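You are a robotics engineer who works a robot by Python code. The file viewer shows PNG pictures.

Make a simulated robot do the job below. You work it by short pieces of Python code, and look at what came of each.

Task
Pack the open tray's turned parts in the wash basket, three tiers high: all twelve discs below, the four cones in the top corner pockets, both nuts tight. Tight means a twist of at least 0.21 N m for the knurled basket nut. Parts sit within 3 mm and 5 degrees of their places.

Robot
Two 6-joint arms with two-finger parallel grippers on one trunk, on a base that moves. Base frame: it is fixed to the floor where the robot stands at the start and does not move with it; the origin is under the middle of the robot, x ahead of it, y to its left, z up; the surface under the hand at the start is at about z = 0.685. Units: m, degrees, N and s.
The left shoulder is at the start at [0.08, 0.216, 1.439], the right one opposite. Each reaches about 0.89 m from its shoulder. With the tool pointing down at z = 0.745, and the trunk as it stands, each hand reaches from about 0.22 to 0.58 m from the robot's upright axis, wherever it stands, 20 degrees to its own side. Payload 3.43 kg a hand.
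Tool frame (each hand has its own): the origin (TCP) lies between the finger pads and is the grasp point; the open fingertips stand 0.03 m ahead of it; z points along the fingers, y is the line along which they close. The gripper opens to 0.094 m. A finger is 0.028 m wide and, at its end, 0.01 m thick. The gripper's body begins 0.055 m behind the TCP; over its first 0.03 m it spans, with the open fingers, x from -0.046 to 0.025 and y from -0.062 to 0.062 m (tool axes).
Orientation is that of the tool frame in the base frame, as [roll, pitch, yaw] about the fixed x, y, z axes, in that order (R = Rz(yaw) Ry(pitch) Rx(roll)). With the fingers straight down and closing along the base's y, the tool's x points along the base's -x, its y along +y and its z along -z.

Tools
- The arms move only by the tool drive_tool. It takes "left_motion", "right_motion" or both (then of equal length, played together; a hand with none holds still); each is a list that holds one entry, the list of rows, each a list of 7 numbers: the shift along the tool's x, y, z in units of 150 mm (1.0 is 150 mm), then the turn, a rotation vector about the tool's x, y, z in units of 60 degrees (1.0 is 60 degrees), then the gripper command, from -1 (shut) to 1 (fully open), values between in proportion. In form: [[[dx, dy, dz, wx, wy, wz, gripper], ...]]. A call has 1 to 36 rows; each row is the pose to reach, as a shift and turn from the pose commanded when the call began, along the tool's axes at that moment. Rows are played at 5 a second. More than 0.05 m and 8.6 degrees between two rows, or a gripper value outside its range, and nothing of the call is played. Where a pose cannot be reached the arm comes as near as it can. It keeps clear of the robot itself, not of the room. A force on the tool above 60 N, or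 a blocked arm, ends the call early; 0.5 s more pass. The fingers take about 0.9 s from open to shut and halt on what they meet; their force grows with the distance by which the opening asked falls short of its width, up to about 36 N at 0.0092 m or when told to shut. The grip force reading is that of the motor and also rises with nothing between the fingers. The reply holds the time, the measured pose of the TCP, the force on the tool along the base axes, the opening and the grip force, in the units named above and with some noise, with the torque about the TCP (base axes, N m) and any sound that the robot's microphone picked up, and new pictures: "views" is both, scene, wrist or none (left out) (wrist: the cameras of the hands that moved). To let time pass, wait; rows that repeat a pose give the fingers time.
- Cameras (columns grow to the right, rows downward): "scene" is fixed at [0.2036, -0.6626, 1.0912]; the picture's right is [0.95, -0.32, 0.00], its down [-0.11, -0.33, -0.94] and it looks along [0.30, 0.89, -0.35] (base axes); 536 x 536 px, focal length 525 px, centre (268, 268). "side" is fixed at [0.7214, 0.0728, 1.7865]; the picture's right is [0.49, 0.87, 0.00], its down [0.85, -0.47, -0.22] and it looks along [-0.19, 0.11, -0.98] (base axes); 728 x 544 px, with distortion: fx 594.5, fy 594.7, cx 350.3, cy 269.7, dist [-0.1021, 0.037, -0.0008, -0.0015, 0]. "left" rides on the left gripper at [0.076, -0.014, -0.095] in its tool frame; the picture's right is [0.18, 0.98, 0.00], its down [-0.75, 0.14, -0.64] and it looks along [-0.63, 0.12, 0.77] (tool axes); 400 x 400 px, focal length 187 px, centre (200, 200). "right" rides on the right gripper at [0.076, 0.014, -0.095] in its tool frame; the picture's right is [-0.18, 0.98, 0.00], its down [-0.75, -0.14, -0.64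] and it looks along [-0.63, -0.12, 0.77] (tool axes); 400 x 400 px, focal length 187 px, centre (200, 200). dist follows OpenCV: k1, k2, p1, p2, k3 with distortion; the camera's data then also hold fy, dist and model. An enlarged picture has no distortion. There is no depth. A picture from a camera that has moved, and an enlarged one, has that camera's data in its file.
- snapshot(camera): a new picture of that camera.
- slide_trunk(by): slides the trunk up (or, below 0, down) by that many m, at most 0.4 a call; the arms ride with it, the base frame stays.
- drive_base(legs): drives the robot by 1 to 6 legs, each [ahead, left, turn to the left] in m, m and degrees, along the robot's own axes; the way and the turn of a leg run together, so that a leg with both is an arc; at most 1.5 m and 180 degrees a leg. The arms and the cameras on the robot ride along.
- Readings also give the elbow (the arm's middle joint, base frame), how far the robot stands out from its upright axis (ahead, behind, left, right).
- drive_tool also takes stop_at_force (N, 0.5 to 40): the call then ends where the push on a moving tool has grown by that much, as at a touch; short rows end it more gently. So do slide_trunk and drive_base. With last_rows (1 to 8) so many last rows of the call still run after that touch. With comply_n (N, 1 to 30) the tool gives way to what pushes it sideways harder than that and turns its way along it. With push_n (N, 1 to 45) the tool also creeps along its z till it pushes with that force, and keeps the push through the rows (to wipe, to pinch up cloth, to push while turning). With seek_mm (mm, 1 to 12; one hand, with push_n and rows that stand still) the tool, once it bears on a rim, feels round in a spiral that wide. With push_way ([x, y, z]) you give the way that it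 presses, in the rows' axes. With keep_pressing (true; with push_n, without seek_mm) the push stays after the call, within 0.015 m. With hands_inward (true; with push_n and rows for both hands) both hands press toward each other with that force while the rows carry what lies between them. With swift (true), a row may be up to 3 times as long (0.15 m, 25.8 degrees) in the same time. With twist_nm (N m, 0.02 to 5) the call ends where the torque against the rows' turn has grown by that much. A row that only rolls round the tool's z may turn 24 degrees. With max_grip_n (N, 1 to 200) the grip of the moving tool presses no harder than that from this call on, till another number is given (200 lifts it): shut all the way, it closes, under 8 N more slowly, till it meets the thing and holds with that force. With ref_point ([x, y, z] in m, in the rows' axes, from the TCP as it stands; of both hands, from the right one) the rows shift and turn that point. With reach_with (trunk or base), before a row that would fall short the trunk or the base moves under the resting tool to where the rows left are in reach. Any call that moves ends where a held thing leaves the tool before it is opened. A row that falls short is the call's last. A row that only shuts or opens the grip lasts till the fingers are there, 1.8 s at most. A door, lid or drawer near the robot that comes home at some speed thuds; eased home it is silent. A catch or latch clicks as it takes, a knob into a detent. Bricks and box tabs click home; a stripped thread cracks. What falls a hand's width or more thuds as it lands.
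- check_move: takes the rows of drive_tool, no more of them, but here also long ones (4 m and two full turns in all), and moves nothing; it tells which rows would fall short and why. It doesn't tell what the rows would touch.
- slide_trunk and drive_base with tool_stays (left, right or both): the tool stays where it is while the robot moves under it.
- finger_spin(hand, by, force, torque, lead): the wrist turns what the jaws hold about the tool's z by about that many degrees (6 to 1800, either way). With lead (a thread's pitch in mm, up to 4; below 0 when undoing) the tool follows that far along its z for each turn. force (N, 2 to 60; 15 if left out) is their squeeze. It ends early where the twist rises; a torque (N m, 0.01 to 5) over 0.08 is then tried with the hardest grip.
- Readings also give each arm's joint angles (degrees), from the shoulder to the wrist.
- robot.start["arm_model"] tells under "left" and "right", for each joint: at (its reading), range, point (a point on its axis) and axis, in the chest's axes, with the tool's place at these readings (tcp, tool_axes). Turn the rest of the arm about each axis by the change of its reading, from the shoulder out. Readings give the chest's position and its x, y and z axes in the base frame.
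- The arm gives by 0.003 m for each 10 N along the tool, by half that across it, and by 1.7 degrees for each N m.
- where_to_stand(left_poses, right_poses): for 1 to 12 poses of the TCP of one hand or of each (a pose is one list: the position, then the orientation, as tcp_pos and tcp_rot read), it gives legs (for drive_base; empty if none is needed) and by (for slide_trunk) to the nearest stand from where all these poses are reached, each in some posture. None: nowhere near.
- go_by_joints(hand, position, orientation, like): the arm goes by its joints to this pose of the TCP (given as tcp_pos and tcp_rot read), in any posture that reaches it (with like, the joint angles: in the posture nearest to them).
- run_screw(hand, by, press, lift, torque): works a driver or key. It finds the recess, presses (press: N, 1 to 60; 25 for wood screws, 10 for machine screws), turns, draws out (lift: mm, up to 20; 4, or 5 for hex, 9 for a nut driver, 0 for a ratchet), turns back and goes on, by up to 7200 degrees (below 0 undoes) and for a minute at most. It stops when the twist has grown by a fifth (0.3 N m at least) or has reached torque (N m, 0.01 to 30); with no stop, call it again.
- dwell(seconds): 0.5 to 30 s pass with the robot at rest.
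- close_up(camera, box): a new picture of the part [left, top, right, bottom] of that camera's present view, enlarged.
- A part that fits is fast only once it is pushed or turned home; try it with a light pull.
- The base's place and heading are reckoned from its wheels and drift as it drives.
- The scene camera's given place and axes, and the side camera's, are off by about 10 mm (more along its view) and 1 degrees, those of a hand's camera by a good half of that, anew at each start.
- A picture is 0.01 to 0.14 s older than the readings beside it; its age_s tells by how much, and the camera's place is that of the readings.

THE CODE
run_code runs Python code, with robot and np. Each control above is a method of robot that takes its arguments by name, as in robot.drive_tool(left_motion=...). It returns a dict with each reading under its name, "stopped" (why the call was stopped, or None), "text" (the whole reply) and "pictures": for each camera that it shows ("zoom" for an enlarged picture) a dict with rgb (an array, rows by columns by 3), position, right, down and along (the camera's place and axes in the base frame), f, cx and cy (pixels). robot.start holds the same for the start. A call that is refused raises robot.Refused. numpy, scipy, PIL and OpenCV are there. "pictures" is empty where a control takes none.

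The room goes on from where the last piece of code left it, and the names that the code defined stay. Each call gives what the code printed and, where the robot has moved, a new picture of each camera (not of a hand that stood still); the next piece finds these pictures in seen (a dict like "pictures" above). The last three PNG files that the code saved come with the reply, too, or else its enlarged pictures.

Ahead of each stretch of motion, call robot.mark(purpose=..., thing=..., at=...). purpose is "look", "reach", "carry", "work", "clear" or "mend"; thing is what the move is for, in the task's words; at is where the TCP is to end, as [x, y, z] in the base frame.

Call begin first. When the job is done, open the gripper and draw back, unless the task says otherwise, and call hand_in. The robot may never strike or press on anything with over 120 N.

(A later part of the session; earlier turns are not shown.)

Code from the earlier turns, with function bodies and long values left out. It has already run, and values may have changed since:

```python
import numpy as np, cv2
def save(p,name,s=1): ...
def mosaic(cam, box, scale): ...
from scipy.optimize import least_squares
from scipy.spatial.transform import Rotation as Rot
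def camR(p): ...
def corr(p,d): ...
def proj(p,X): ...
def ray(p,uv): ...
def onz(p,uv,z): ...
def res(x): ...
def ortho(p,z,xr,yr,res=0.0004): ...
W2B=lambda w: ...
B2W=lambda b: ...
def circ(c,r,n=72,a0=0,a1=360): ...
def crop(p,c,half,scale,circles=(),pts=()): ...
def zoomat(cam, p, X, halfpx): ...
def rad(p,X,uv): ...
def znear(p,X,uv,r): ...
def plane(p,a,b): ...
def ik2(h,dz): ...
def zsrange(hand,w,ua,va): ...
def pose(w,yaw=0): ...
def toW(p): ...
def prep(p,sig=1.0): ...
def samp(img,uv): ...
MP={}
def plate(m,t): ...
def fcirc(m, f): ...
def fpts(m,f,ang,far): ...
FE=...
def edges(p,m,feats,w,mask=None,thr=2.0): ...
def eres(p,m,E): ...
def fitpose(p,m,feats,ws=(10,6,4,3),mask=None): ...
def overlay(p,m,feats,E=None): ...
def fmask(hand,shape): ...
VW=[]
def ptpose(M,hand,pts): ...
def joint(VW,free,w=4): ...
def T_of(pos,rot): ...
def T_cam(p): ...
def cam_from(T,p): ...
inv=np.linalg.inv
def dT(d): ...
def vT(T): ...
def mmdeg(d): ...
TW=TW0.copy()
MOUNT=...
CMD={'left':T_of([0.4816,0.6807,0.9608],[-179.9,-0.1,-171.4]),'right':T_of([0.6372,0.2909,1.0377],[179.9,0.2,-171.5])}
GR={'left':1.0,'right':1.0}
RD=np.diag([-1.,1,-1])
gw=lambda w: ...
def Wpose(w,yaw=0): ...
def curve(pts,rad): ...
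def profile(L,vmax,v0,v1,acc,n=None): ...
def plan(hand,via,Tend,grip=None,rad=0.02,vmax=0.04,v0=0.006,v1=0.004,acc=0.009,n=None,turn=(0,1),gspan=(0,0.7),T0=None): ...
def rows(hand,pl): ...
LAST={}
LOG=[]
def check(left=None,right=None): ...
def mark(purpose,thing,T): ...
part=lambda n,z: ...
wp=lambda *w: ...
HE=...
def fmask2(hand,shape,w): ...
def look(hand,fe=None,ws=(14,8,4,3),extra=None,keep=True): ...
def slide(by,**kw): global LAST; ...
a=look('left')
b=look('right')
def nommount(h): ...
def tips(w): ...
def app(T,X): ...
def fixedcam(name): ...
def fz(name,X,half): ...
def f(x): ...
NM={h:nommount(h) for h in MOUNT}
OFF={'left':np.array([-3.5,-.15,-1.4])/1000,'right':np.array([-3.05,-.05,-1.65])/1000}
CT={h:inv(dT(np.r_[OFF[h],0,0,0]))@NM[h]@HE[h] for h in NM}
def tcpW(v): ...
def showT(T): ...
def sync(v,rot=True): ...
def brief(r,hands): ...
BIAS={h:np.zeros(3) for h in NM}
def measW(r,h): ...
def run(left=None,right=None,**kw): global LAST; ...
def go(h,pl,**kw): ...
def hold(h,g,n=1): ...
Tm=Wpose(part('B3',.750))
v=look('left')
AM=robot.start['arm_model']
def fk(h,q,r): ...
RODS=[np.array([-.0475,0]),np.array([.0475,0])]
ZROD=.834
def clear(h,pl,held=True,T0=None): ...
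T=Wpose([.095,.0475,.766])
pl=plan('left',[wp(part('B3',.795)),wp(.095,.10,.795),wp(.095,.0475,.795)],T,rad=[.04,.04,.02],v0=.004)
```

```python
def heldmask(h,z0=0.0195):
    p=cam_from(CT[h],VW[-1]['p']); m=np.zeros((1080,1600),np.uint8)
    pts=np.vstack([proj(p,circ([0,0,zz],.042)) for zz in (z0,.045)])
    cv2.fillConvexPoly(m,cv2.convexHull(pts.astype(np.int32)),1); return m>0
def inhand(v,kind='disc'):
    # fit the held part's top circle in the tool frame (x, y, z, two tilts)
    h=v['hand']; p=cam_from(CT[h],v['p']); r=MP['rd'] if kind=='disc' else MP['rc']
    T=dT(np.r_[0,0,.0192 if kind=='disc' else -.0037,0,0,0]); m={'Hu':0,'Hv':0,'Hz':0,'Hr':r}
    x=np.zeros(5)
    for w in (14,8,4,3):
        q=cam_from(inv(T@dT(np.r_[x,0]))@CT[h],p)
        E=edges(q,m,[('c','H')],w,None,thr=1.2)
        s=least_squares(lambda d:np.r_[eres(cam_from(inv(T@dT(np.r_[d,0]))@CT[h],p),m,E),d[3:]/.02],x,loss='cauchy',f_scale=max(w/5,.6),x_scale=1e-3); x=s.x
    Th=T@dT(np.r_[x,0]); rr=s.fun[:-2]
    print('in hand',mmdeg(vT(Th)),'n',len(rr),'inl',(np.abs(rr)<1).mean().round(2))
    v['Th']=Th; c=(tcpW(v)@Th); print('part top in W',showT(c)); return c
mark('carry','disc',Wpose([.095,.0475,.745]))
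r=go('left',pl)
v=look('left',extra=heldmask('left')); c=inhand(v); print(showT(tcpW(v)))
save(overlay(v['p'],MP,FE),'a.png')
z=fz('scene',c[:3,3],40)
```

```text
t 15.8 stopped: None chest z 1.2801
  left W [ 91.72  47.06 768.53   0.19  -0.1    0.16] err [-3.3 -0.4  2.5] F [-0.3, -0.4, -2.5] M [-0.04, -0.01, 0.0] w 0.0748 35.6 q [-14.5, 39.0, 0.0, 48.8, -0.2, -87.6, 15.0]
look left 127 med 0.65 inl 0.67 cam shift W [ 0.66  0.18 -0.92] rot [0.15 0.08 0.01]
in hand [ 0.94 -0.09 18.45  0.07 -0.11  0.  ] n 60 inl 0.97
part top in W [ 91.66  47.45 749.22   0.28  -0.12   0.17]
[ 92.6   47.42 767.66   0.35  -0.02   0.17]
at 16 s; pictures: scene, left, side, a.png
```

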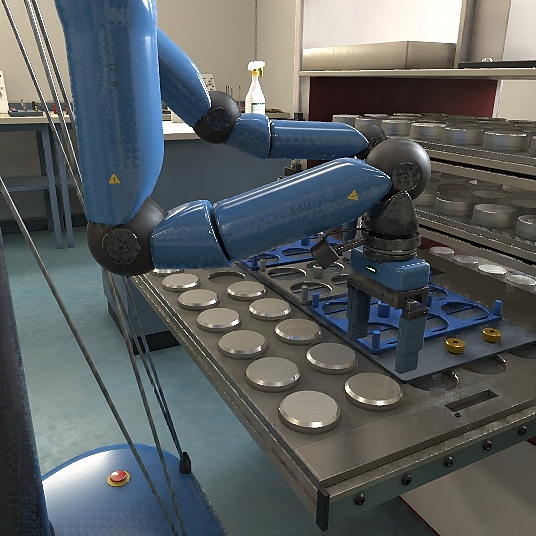

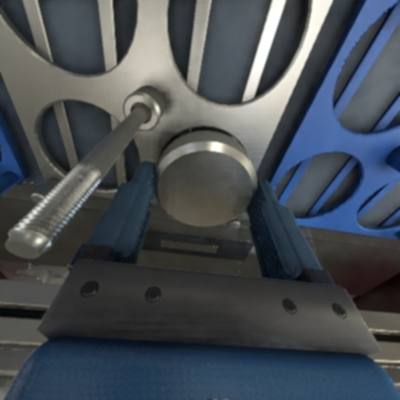

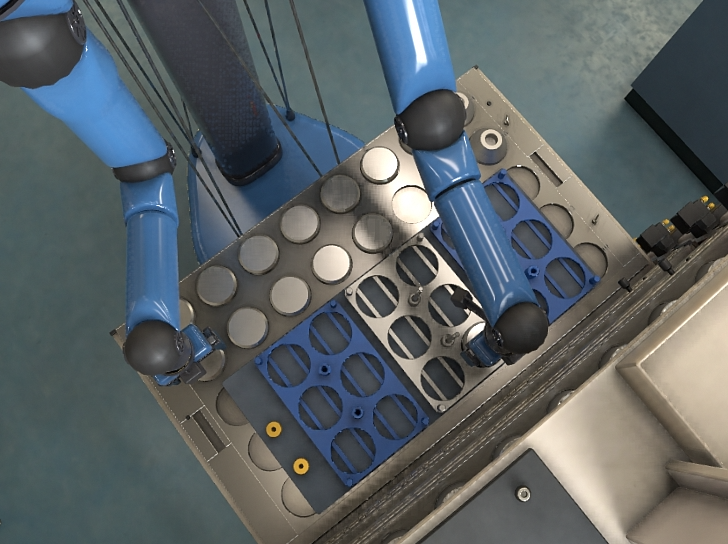

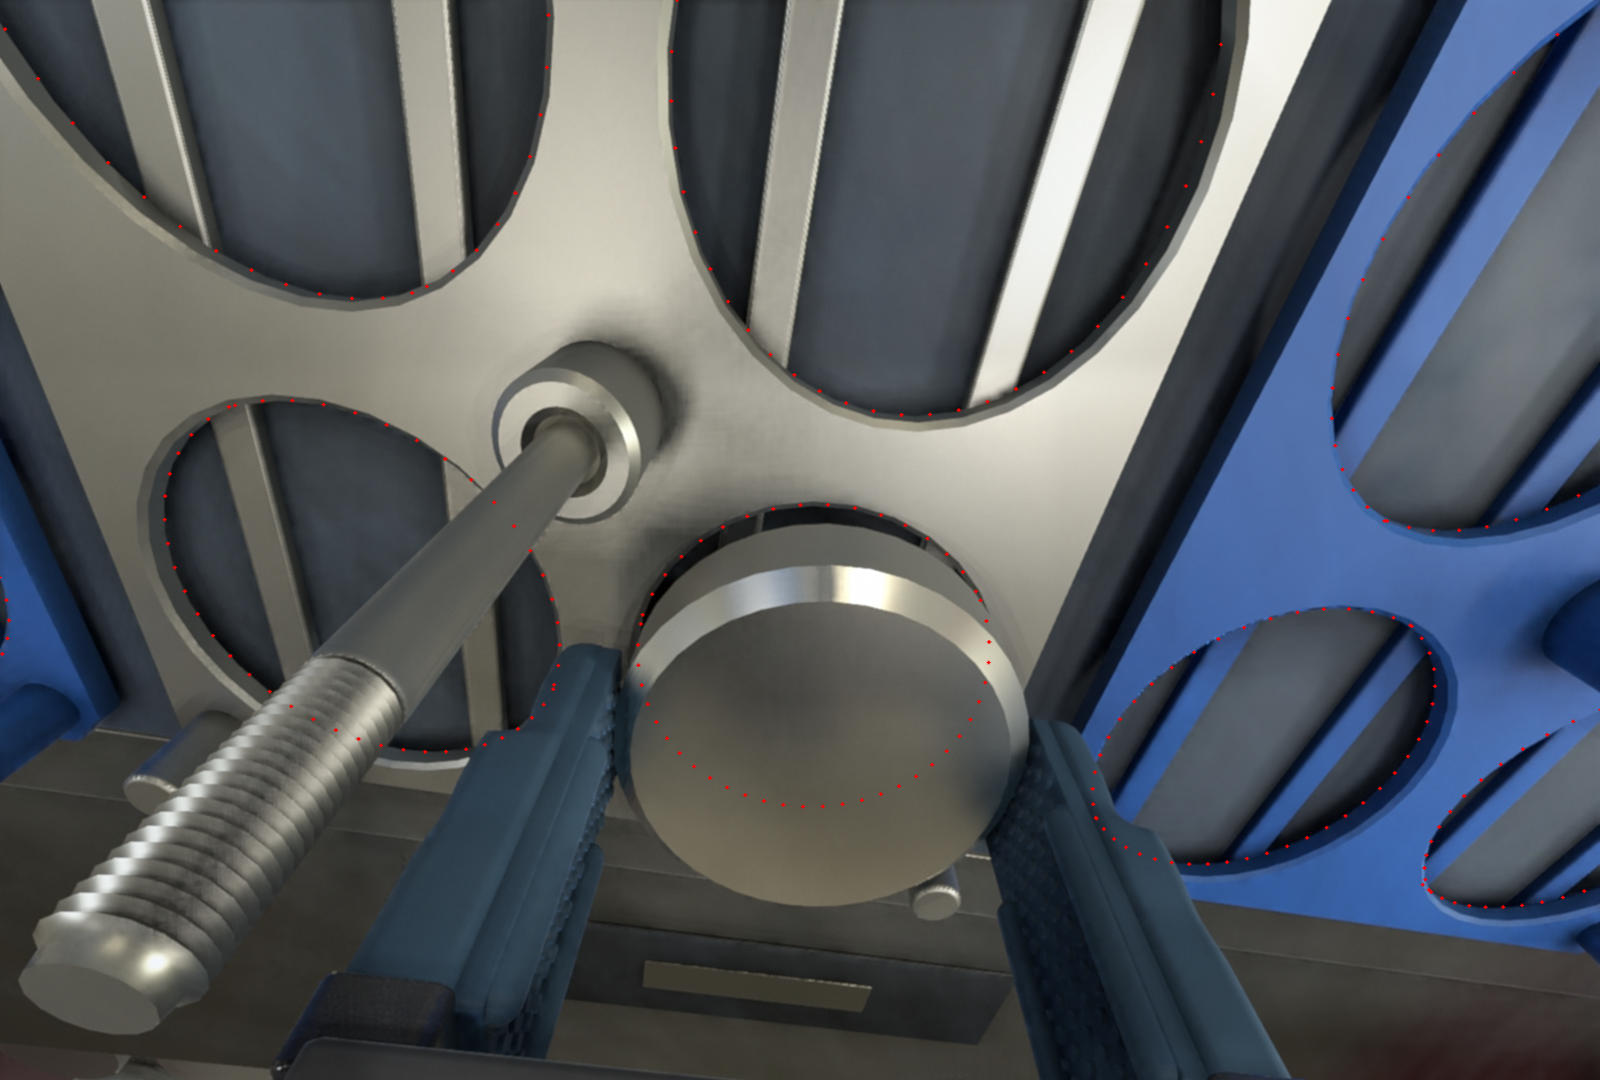

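```python
zb=znear(v['p'],c[:3,3],(825,523),.038); zc_=znear(v['p'],c[:3,3],(828,565),.038); print(zb,zc_,c[2,3]*1000-zb)
thick=c[2,3]-zb/1000
def shifted(h,d): 
    T=CMD[h].copy(); T[:3,3]+=TW[:3,:3]@np.asarray(d); return T
d=np.array([.095,.0475,.7063+thick])-c[:3,3]; print(d)
T1=shifted('left',[d[0],d[1],-.008]); T2=shifted('left',d+[0,0,-.003])
r=go('left',plan('left',[T1[:3,3]],T2,rad=.004,vmax=.005,v0=.004,v1=.002),stop_at_force=4)
v=look('left',extra=heldmask('left')); c=inhand(v); print(showT(tcpW(v)))
save(overlay(v['p'],MP,FE),'a.png')
```

```text
726.5 744.8 22.71690259921388
[ 0.0033  0.0001 -0.0202]
t 17.3 stopped: stopped in row 5 (left hand): the force on the tool changed by as much as was asked; the commanded pose now lies on the row's line, as far along as the tool got chest z 1.2801
  left W [ 96.4   48.65 752.93   0.19  -0.03   0.18] err [-1.9  1.1 10.1] F [-0.6, -0.3, -2.9] M [-0.02, -0.01, 0.01] w 0.0748 35.8 q [-14.2, 41.1, 0.0, 42.1, -0.1, -83.1, 14.7]
  > stopped in row 5 (left hand): the force on the tool changed by as much as was asked; the commanded pose now lies on the row's line, as far along as the tool got
look left 110 med 0.6 inl 0.72 cam shift W [ 0.41 -0.4  -0.34] rot [ 0.22  0.11 -0.07]
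in hand [ 0.91 -0.09 18.45  0.07  0.1   0.  ] n 60 inl 0.98
part top in W [ 96.07  48.46 734.17   0.33   0.19   0.11]
[ 97.01  48.42 752.62   0.41   0.09   0.11]
at 17 s; pictures: scene, left, side, a.png
```

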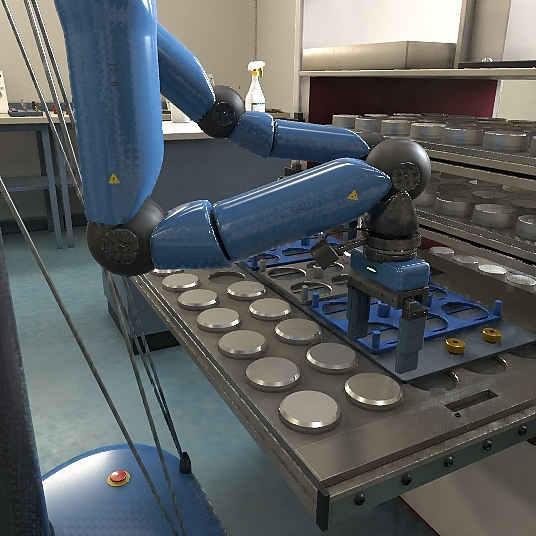

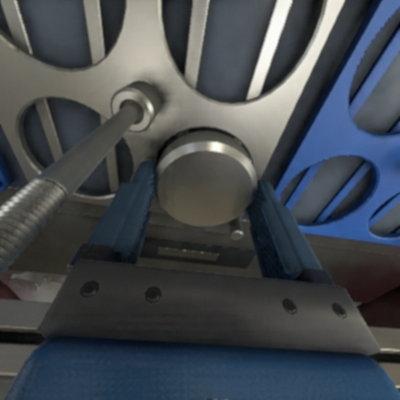

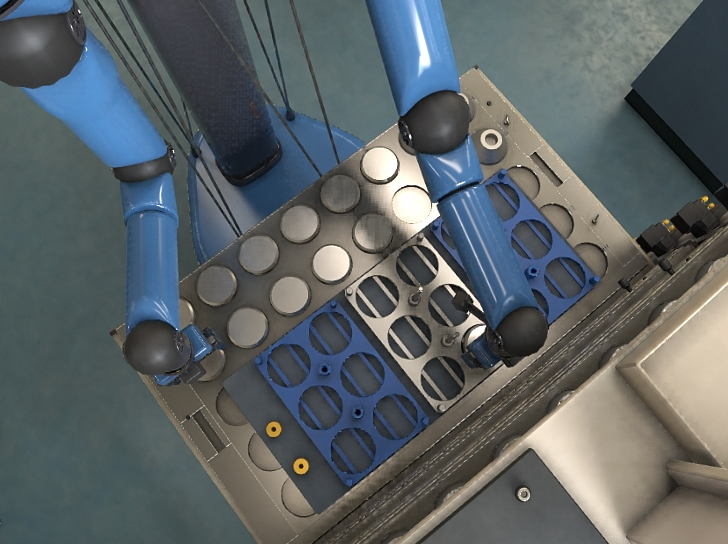

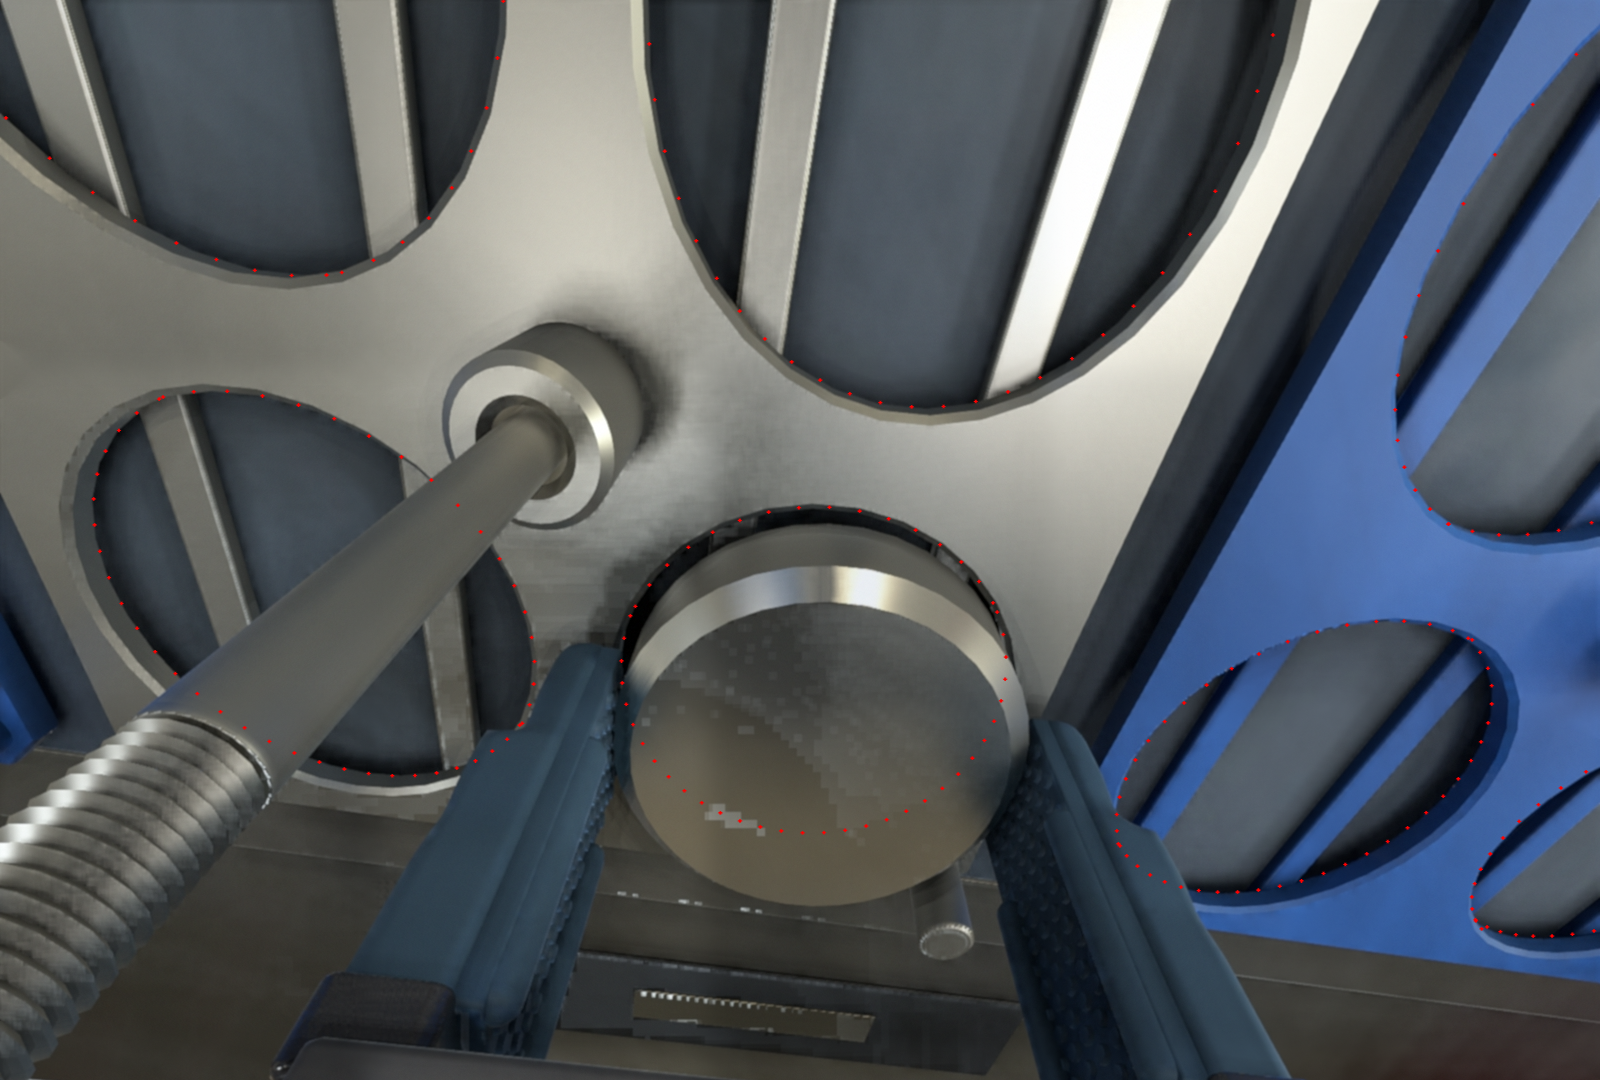

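```python
sync(v,rot=False); CMD['left'][:3,:3]=Wpose([0,0,0])[:3,:3]
d=np.array([.095,.0475,.7063+thick])-c[:3,3]; print(d)
T1=shifted('left',[d[0],d[1],0]); T2=shifted('left',d+[0,0,-.003])
r=go('left',[(T1,-1)]+plan('left',[],T2,vmax=.002,v0=.002,v1=.002,T0=T1),stop_at_force=4)
v=look('left',extra=heldmask('left')); c=inhand(v); print(showT(tcpW(v)))
save(overlay(v['p'],MP,FE),'a.png')
```

```text
sync left [ 97.01  48.42 752.62   0.41   0.09   0.11] was [ 96.4   48.65 752.93   0.19  -0.03   0.18]
[-0.0011 -0.001  -0.0052]
t 19.2 stopped: stopped in row 6 (left hand): the force on the tool changed by as much as was asked; the commanded pose now lies on the row's line, as far along as the tool got chest z 1.2801
  left W [ 96.09  47.52 747.05   0.05  -0.06   0.21] err [0.2 0.1 2.6] F [-0.1, 0.2, -1.0] M [0.0, -0.04, 0.0] w 0.0748 36.0 q [-14.3, 41.6, 0.0, 40.1, -0.2, -81.6, 14.8]
  > stopped in row 6 (left hand): the force on the tool changed by as much as was asked; the commanded pose now lies on the row's line, as far along as the tool got
look left 110 med 0.52 inl 0.72 cam shift W [ 0.67 -0.09 -0.08] rot [ 0.36  0.1  -0.1 ]
in hand [ 0.93 -0.09 18.41  0.06  0.16  0.  ] n 60 inl 0.92
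part top in W [ 96.05  47.82 728.64   0.35   0.2    0.12]
[ 97.    47.78 747.05   0.41   0.04   0.12]
at 19 s; pictures: scene, left, side, a.png
```

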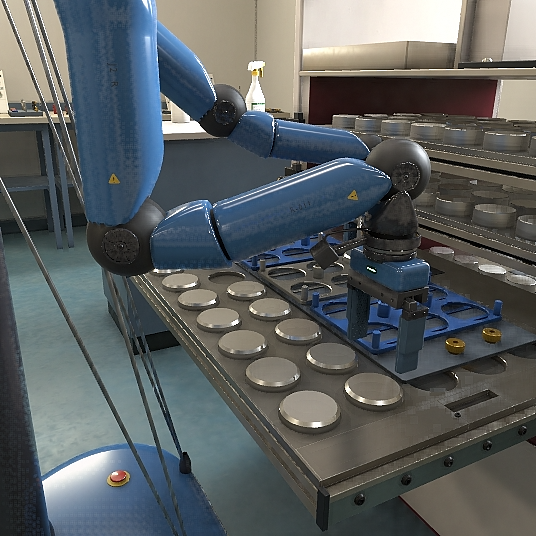

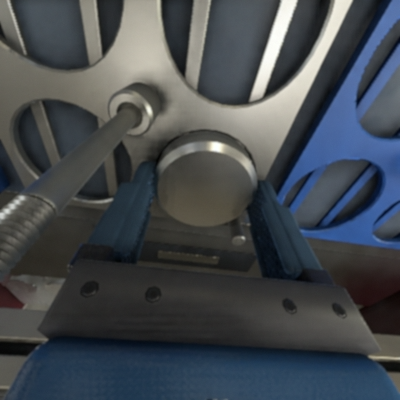

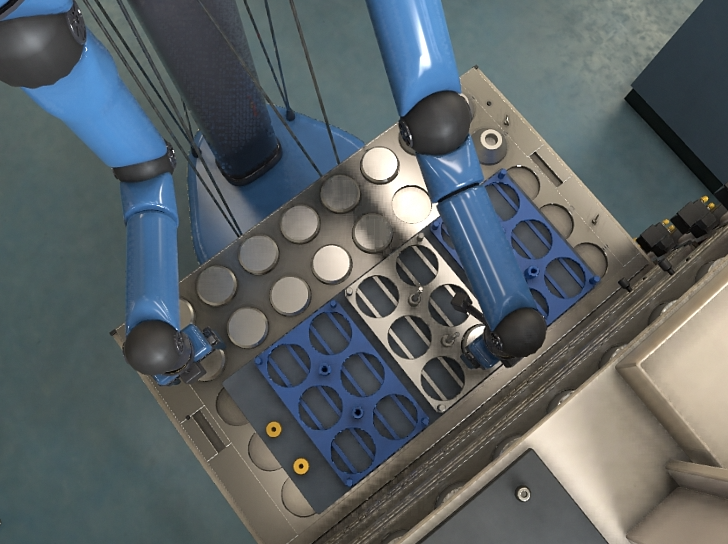

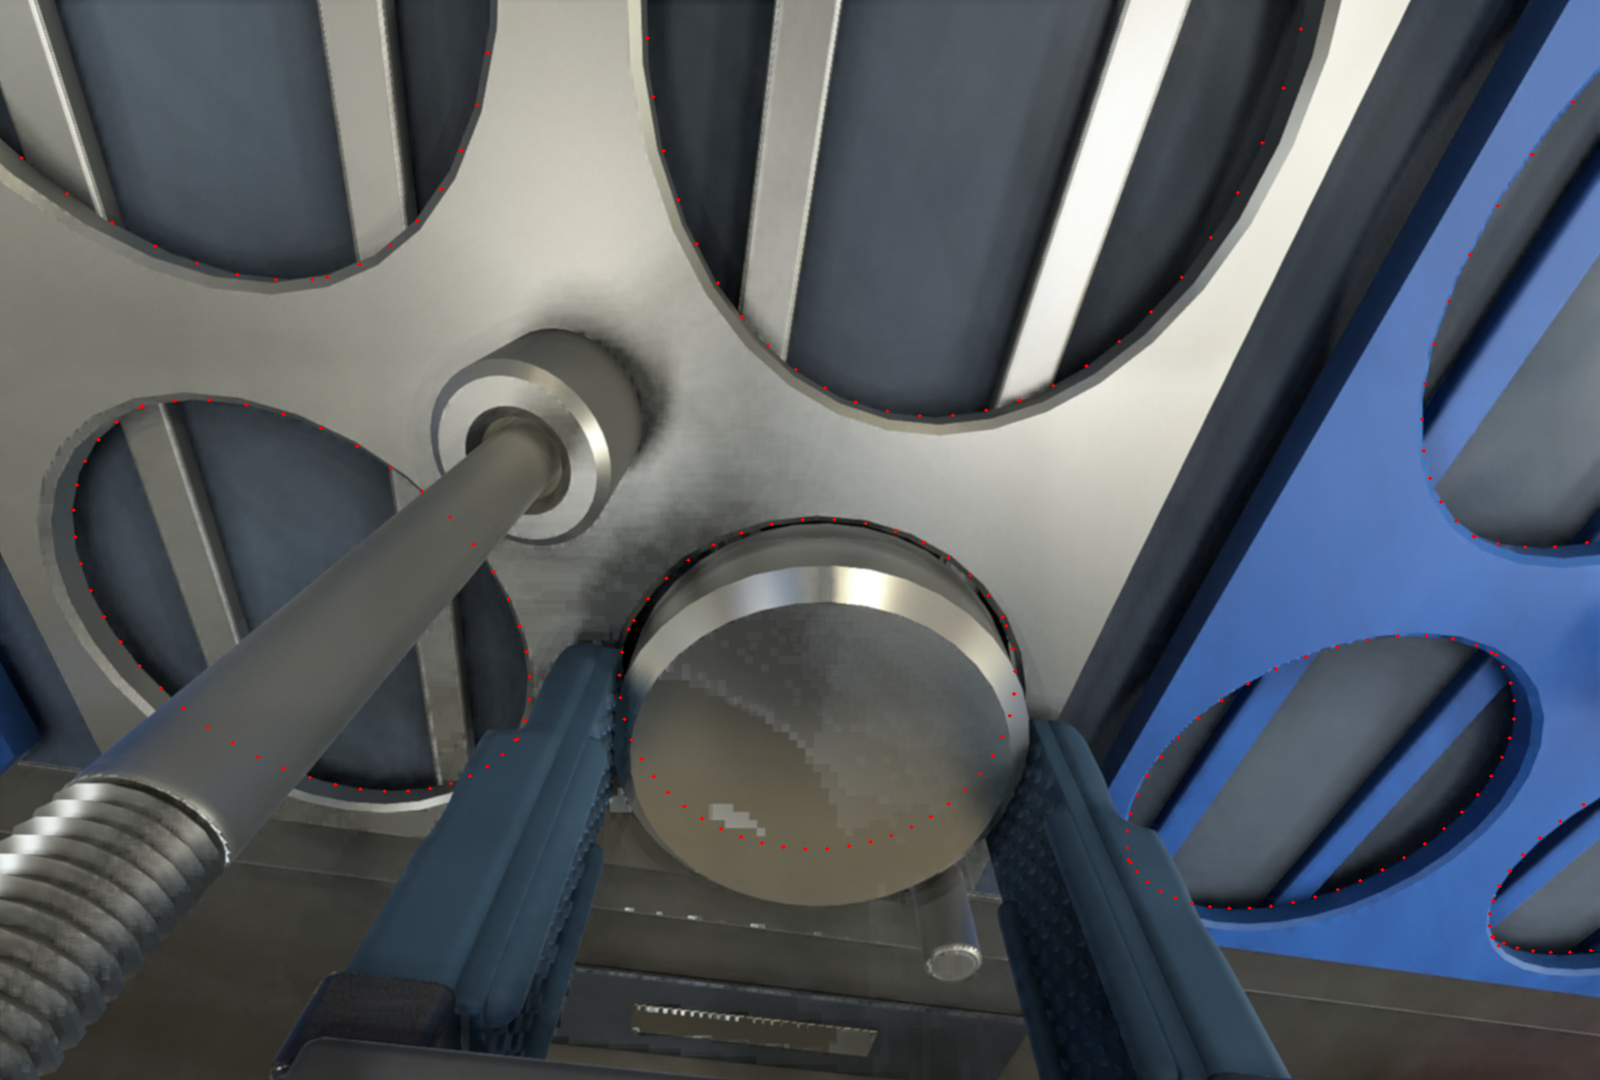

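```python
def fitpose(p,m,feats,ws=(10,6,4,3),mask=None,soft=()):
    d=np.zeros(6); q=p; mm=dict(m); fr=[n+a for n in soft for a in 'uv']; x=np.zeros(6+len(fr))
    for w in ws:
        E=edges(q,mm,feats,w,mask)
        def f(x):
            m2=dict(m)
            for n,dx in zip(fr,x[6:]): m2[n]+=dx
            return np.r_[eres(corr(p,x[:6]),m2,E),x[:3]/.003,x[3:6]/.0012,x[6:]/.0004]
        npri=len(x)
        def loss(zz):
            rho=np.array([np.log1p(zz),1/(1+zz),-1/(1+zz)**2]); rho[:,-npri:]=np.array([zz[-npri:],np.ones(npri),np.zeros(npri)]); return rho
        s=least_squares(f,x,loss=loss,f_scale=max(w/5,.6),x_scale=1e-3,max_nfev=25); x=s.x
        q=corr(p,x[:6]); mm=dict(m)
        for n,dx in zip(fr,x[6:]): mm[n]=m[n]+dx
    fitpose.mm=mm
    return q,E,s.fun[:-npri]
SOFT=[]
def look(hand,fe=None,ws=(12,7,4,3),extra=None,keep=True):
    M=mosaic(hand,[0,0,400,270],4)
    Tc=inv(TW)@T_cam(M)@HE[hand]; Tc[:3,3]+=BIAS[hand]
    p=prep(cam_from(Tc,M))
    mask=fmask2(hand,M['rgb'].shape,max((GR[hand]+1)/2*.094,LAST[hand+'_width']))
    if extra is not None: mask=mask|extra
    fe=list(FE if fe is None else fe)
    q,E,rr=fitpose(p,MP,fe,ws,mask,SOFT)
    v=dict(p=q,hand=hand,raw=M,mask=mask,ep=1,E=E,fe=fe,r=LAST,cmd=CMD[hand].copy(),mm=fitpose.mm)
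    d=T_cam(q)[:3,3]-T_cam(p)[:3,3]
    print('look',hand,len(rr),'med',np.median(np.abs(rr)).round(2),'inl',(np.abs(rr)<1).mean().round(2),'shift',(d*1000).round(2),'rot',np.degrees(Rot.from_matrix(T_cam(q)[:3,:3]@T_cam(p)[:3,:3].T).as_rotvec()).round(2),'tcp',showT(tcpW(v)),'vs cmd',((tcpW(v)[:3,3]-(inv(TW)@CMD[hand])[:3,3])*1000).round(2))
    if keep: VW.append(v)
    return v
def addplaced(name,c,r=None):
    MP[name+'u'],MP[name+'v'],MP[name+'z']=c[:3]; MP[name+'r']=r or MP['rd']; FE.append(('c',name)); SOFT.append(name)
BIAS['left']=np.array([.3,.3,-.3])/1000
sync(v,rot=False); CMD['left'][:3,:3]=Wpose([0,0,0])[:3,:3]
addplaced('S1L',c[:3,3])
GO=gw(.085)
T=Wpose(part('B4',.744))
pl=plan('left',[wp(.096,.0475,.787),wp(.096,.10,.787),wp(-.11,.10,.787),wp(part('B4',.787))],T,grip=GO,rad=[.015,.035,.06,.03],gspan=(-1,0),v1=.003)
print(len(pl),clear('left',pl,False)); t=check(pl)
if 'short' not in t:
    mark('clear','disc',Wpose([.096,.0475,.787]))
    r=go('left',hold('left',GO))
    mark('reach','disc',T)
    r=go('left',pl)
    v=look('left')
    z=fz('side',[.095,.0475,.72],50)
```

```text
sync left [ 97.    47.78 747.05   0.41   0.04   0.12] was [ 96.09  47.52 747.05   0.05  -0.06   0.21]
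15 (np.float64(0.0097), (0.05, -0.034, -0.075), array([0.097, 0.048, 0.755]))
check: every row is in reach
t 20.1 stopped: None chest z 1.2801
  left W [ 97.49  48.47 747.16   0.17  -0.04   0.24] err [0.5 0.7 0.1] F [-0.7, -0.1, -0.9] M [0.01, -0.03, -0.01] w 0.0847 0.0 q [-14.3, 41.4, 0.0, 40.4, -0.2, -81.7, 14.8]
t 23.5 stopped: None chest z 1.2795
  left W [-198.     22.84  744.64    0.16   -0.03    0.26] err [-0.5 -0.4  0.6] F [-0.4, 0.4, -0.1] M [0.0, 0.01, -0.02] w 0.0847 0.0 q [-32.7, -6.4, 0.0, 108.9, -0.2, -102.5, 33.1]
look left 225 med 0.28 inl 0.91 shift [ 0.17 -0.1  -0.59] rot [ 0.07  0.03 -0.02] tcp [-197.87   22.81  744.03    0.23   -0.01    0.24] vs cmd [-0.33 -0.44  0.03]
at 23 s; pictures: scene, left, side, 333_zoom.png, 334_zoom.png, 335_zoom.png
```

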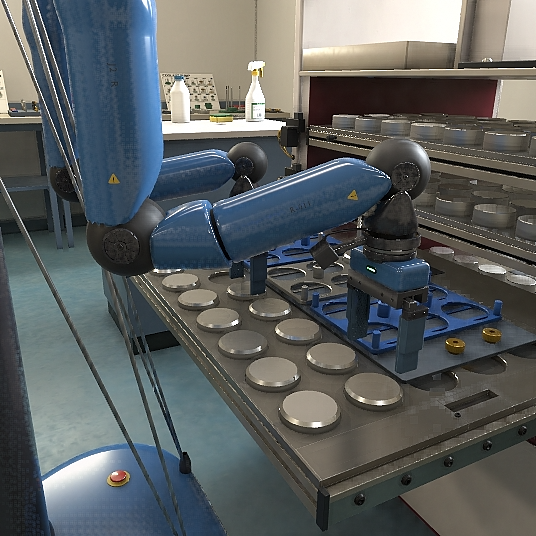

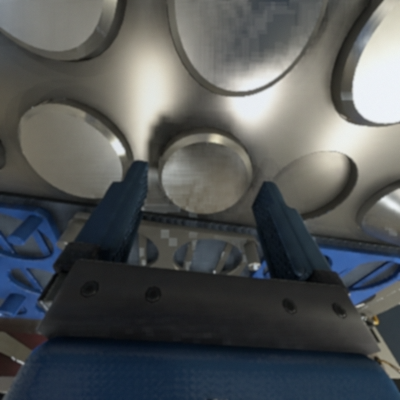

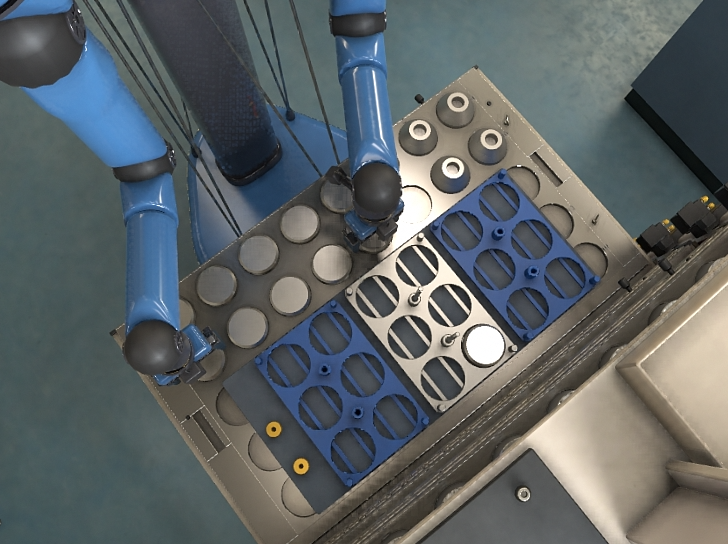

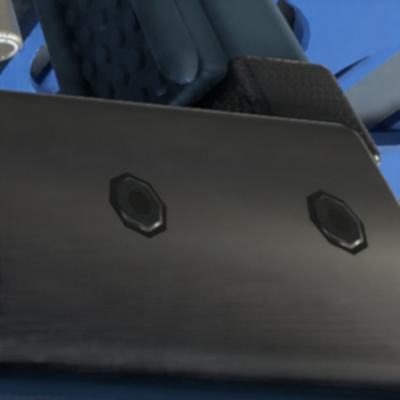

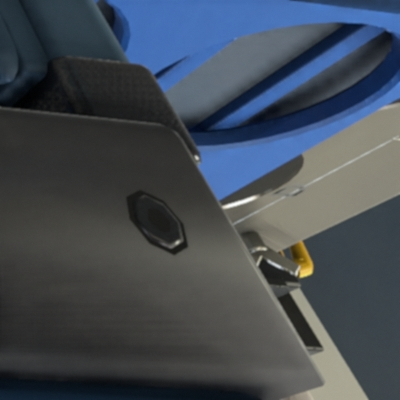

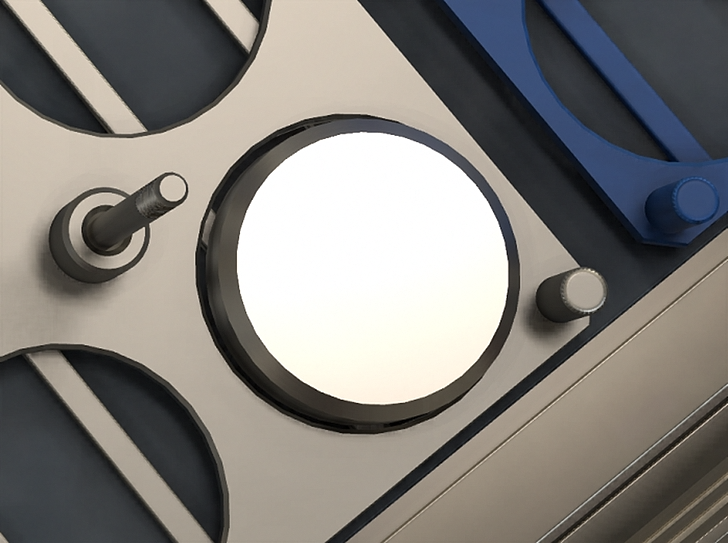

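```python
def sidefit(name,X,r=None,cam='side',half=45):
    z=prep(fz(cam,X,half)); m={'Hu':X[0],'Hv':X[1],'Hz':X[2],'Hr':r or MP['rd']}; x=np.zeros(2)
    mk=lambda d:dict(m,Hu=X[0]+d[0],Hv=X[1]+d[1])
    for w in (12,6,3):
        E=edges(z,mk(x),[('c','H')],w,thr=1.5)
        s=least_squares(lambda d:eres(z,mk(d),E),x,loss='cauchy',f_scale=max(w/5,.6),x_scale=1e-3); x=s.x
    c=np.array(X,float)+np.r_[x,0]; print(name,cam,(c*1000).round(2),'n',len(s.fun),'inl',(np.abs(s.fun)<1).mean().round(2)); return c,z,(np.abs(s.fun)<1).sum()
def blank(): save(np.zeros((8,8,3),np.uint8),'n.png')
def pick(h,n,v,thing='disc',z=.7275):
    sync(v,rot=False)
    T=Wpose(part(n,z)); mark('reach',thing,T)
    pl=plan(h,[],T,vmax=.008,v0=.005,v1=.003)
    r=go(h,pl+[(T,-1)],views='wrist')
    FE.remove((thing,n))
    assert not r['stopped'] and .072<r[h+'_width']<.078
def carry(h,via,pk,zseat,rad,thing='disc',hov=.014):
    T=Wpose([pk[0],pk[1],zseat+hov])
    pl=plan(h,[wp(x) for x in via],T,rad=rad,v0=.004,v1=.002,acc=.008)
    cl=clear(h,pl); print(len(pl),cl); t=check(**{h:pl})
    assert 'short' not in t and cl[0]>.004
    mark('carry',thing,Wpose([pk[0],pk[1],zseat]))
    r=go(h,pl)
    v=look(h,extra=heldmask(h,.0185 if thing=='disc' else -.005)); c=inhand(v,thing); return v,c
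def lower(h,v,c,pk,ztop,thing='disc',force=5):
    d=np.array([pk[0],pk[1],ztop])-c[:3,3]; print('move',(d*1000).round(2))
    T1=shifted(h,[d[0],d[1],-.003]); T2=shifted(h,d+[0,0,-.0003])
    r=go(h,plan(h,[T1[:3,3]],T2,rad=.002,vmax=.004,v0=.003,v1=.002),stop_at_force=force)
    v=look(h,extra=heldmask(h,.0185 if thing=='disc' else -.005)); c=inhand(v,thing)
    if r['stopped']: sync(v,rot=False); CMD[h][:3,:3]=Wpose([0,0,0])[:3,:3]
    return v,c
def view(v,name='a.png',s=.6): 
    im=overlay(v['p'],v['mm'],v['fe']); save(im,name,s)
cc,_,_=sidefit('S1L',[.095,.0475,.7286])
pick('left','B4',v)
v,c=carry('left',[part('B4',.79),(-.11,.10,.79),(0,.10,.79),(0,.0475,.79)],(0,.0475),.747,[.035,.05,.035,.015])
view(v)
```

```text
S1L side [ 96.21  48.37 728.6 ] n 60 inl 1.0
sync left [-197.87   22.81  744.03    0.23   -0.01    0.24] was [-197.54   23.25  744.      0.      0.      0.  ]
t 25.8 stopped: None chest z 1.2795
  left W [-198.63   22.6   726.51    0.11   -0.02    0.23] err [-1.1 -0.7 -1. ] F [0.0, 0.3, -0.7] M [-0.02, 0.0, 0.03] w 0.0754 35.7 q [-32.5, -6.6, 0.0, 106.0, -0.2, -99.4, 32.9]
13 (np.float64(0.0099), (0.05, -0.034, -0.075), array([0.   , 0.047, 0.761]))
check: every row is in reach
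t 28.9 stopped: None chest z 1.2795
  left W [  1.96  46.92 761.53   0.04  -0.04   0.22] err [ 2.  -0.6  0.5] F [0.0, -0.5, -2.2] M [-0.01, 0.0, 0.03] w 0.0754 35.7 q [-17.3, 21.2, 0.0, 77.3, -0.2, -98.5, 17.8]
look left 205 med 0.57 inl 0.69 shift [-1.45 -0.02  0.18] rot [ 0.17  0.   -0.05] tcp [  0.52  47.1  761.76   0.21  -0.04   0.17] vs cmd [ 0.52 -0.4   0.76]
in hand [-0.32 -0.07 18.11  0.16  0.04  0.  ] n 58 inl 0.88
part top in W [  0.86  47.09 743.65   0.06  -0.     0.17]
at 29 s; pictures: scene, left, side, a.png
```

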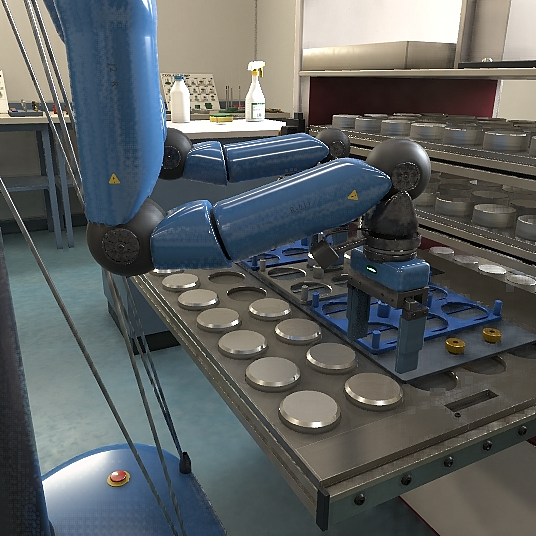

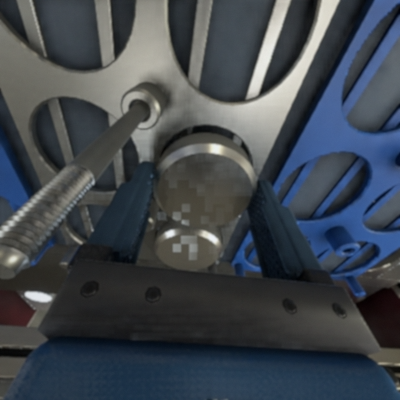

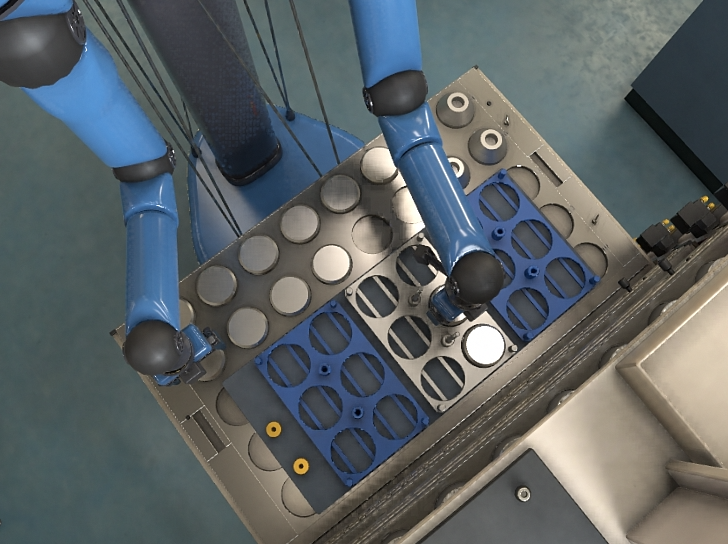

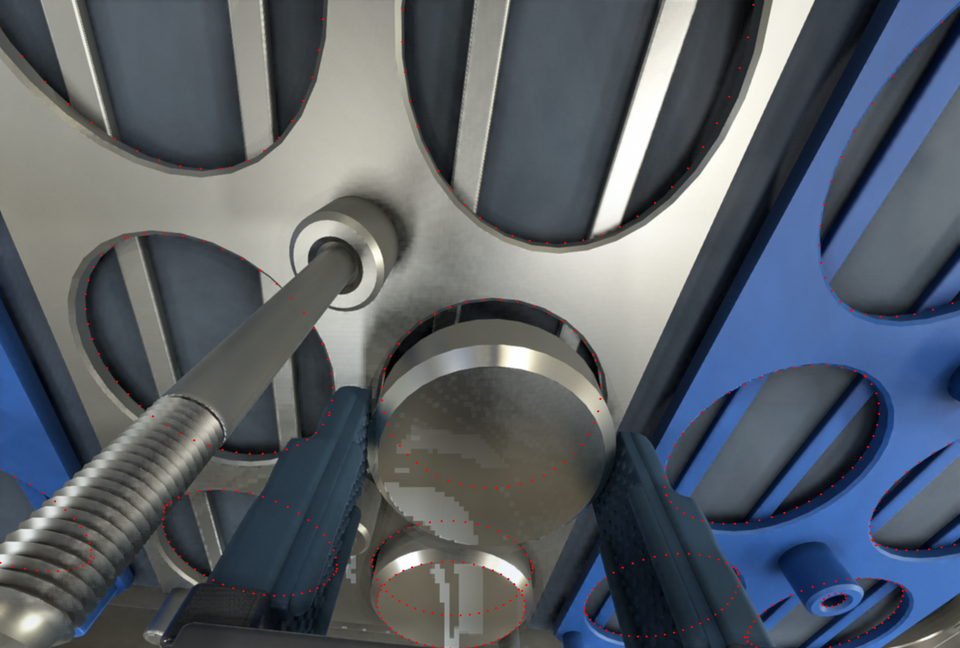

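```python
def seated(c,pk,ztop):
    e=c[:3,3]-[pk[0],pk[1],ztop]; tilt=np.degrees(np.arccos(-c[2,2])); print('seat err',(e*1000).round(2),'tilt',round(tilt,2))
    return abs(e[2])<.0013 and np.hypot(e[0],e[1])<.002 and tilt<1.5
def leave(h,name,c,via,T,rad,nxt='disc',thing='disc',grip=None,r_=None,dolook=True,purpose='reach'):
    addplaced(name,c[:3,3],r_)
    g0=GR[h]; GR[h]=GO
    pl=plan(h,[wp(x) for x in via],T,grip=GO if grip is None else grip,rad=rad,gspan=(0.45,1),v1=.003)
    GR[h]=g0
    cl=clear(h,pl,False); print(len(pl),cl); t=check(**{h:pl}); assert 'short' not in t and cl[0]>.004
    mark('clear',thing,Wpose(via[0])); r=go(h,hold(h,GO),views='none')
    mark(purpose,nxt,T); r=go(h,pl)
    assert not r['stopped']
    if dolook: return look(h)
ZT=[.7286]
v,c=lower('left',v,c,(0,.0475),ZT[0])
if seated(c,(0,.0475),ZT[0]):
    v=leave('left','S0L',c,[(0,.0475,.785),(0,.10,.785),(-.11,.09,.785),part('B5',.785)],Wpose(part('B5',.744)),[.015,.035,.05,.03])
    cc,z,_=sidefit('S0L',[0,.0475,ZT[0]]); view(v)
```

```text
move [ -0.86   0.41 -15.05]
t 30.5 stopped: stopped in row 4 (left hand): the force on the tool changed by as much as was asked; the commanded pose now lies on the row's line, as far along as the tool got chest z 1.2795
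  left W [ -1.25  48.31 745.85   0.16   0.11   0.24] err [-0.4  0.4  0.2] F [-0.1, 0.4, -1.3] M [0.02, 0.0, -0.02] w 0.0754 35.9 q [-17.2, 21.0, 0.0, 75.0, -0.2, -96.0, 17.7]
  > stopped in row 4 (left hand): the force on the tool changed by as much as was asked; the commanded pose now lies on the row's line, as far along as the tool got
look left 179 med 0.64 inl 0.66 shift [0.63 0.02 0.78] rot [ 0.11  0.   -0.07] tcp [ -0.59  48.4  746.67   0.27   0.11   0.17] vs cmd [0.65 0.09 0.81]
in hand [-0.26 -0.1  18.08  0.21  0.12  0.  ] n 57 inl 0.79
part top in W [ -0.37  48.39 728.58   0.06   0.22   0.17]
sync left [ -0.59  48.4  746.67   0.27   0.11   0.17] was [ -1.25  48.31 745.85   0.16   0.11   0.24]
seat err [-0.37  0.89 -0.02] tilt 0.23
14 (np.float64(0.0105), (0.05, -0.034, -0.075), array([-0.   ,  0.048,  0.76 ]))
check: every row is in reach
t 32.2 stopped: None chest z 1.2795
  left W [  0.92  49.15 745.61   0.3   -0.1    0.15] err [ 1.5  0.7 -1.1] F [0.4, -0.3, -0.2] M [-0.01, 0.0, -0.03] w 0.0853 0.2 q [-17.2, 20.9, 0.0, 75.0, -0.2, -96.0, 17.6]
t 35.4 stopped: None chest z 1.2795
  left W [-198.59  -77.38  743.87    0.26    0.18    0.24] err [-0.9 -2.4 -0.1] F [0.0, 0.2, -0.6] M [0.0, -0.02, 0.02] w 0.0853 0.1 q [-45.6, 3.6, 0.0, 97.9, -0.1, -101.6, 46.1]
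look left 203 med 0.29 inl 0.91 shift [-0.42 -0.21 -0.82] rot [ 0.   -0.05  0.01] tcp [-198.93  -77.57  743.12    0.27    0.13    0.26] vs cmd [-1.23 -2.6  -0.88]
S0L side [  0.01  48.45 728.6 ] n 60 inl 1.0
at 35 s; pictures: scene, left, side, a.png
```

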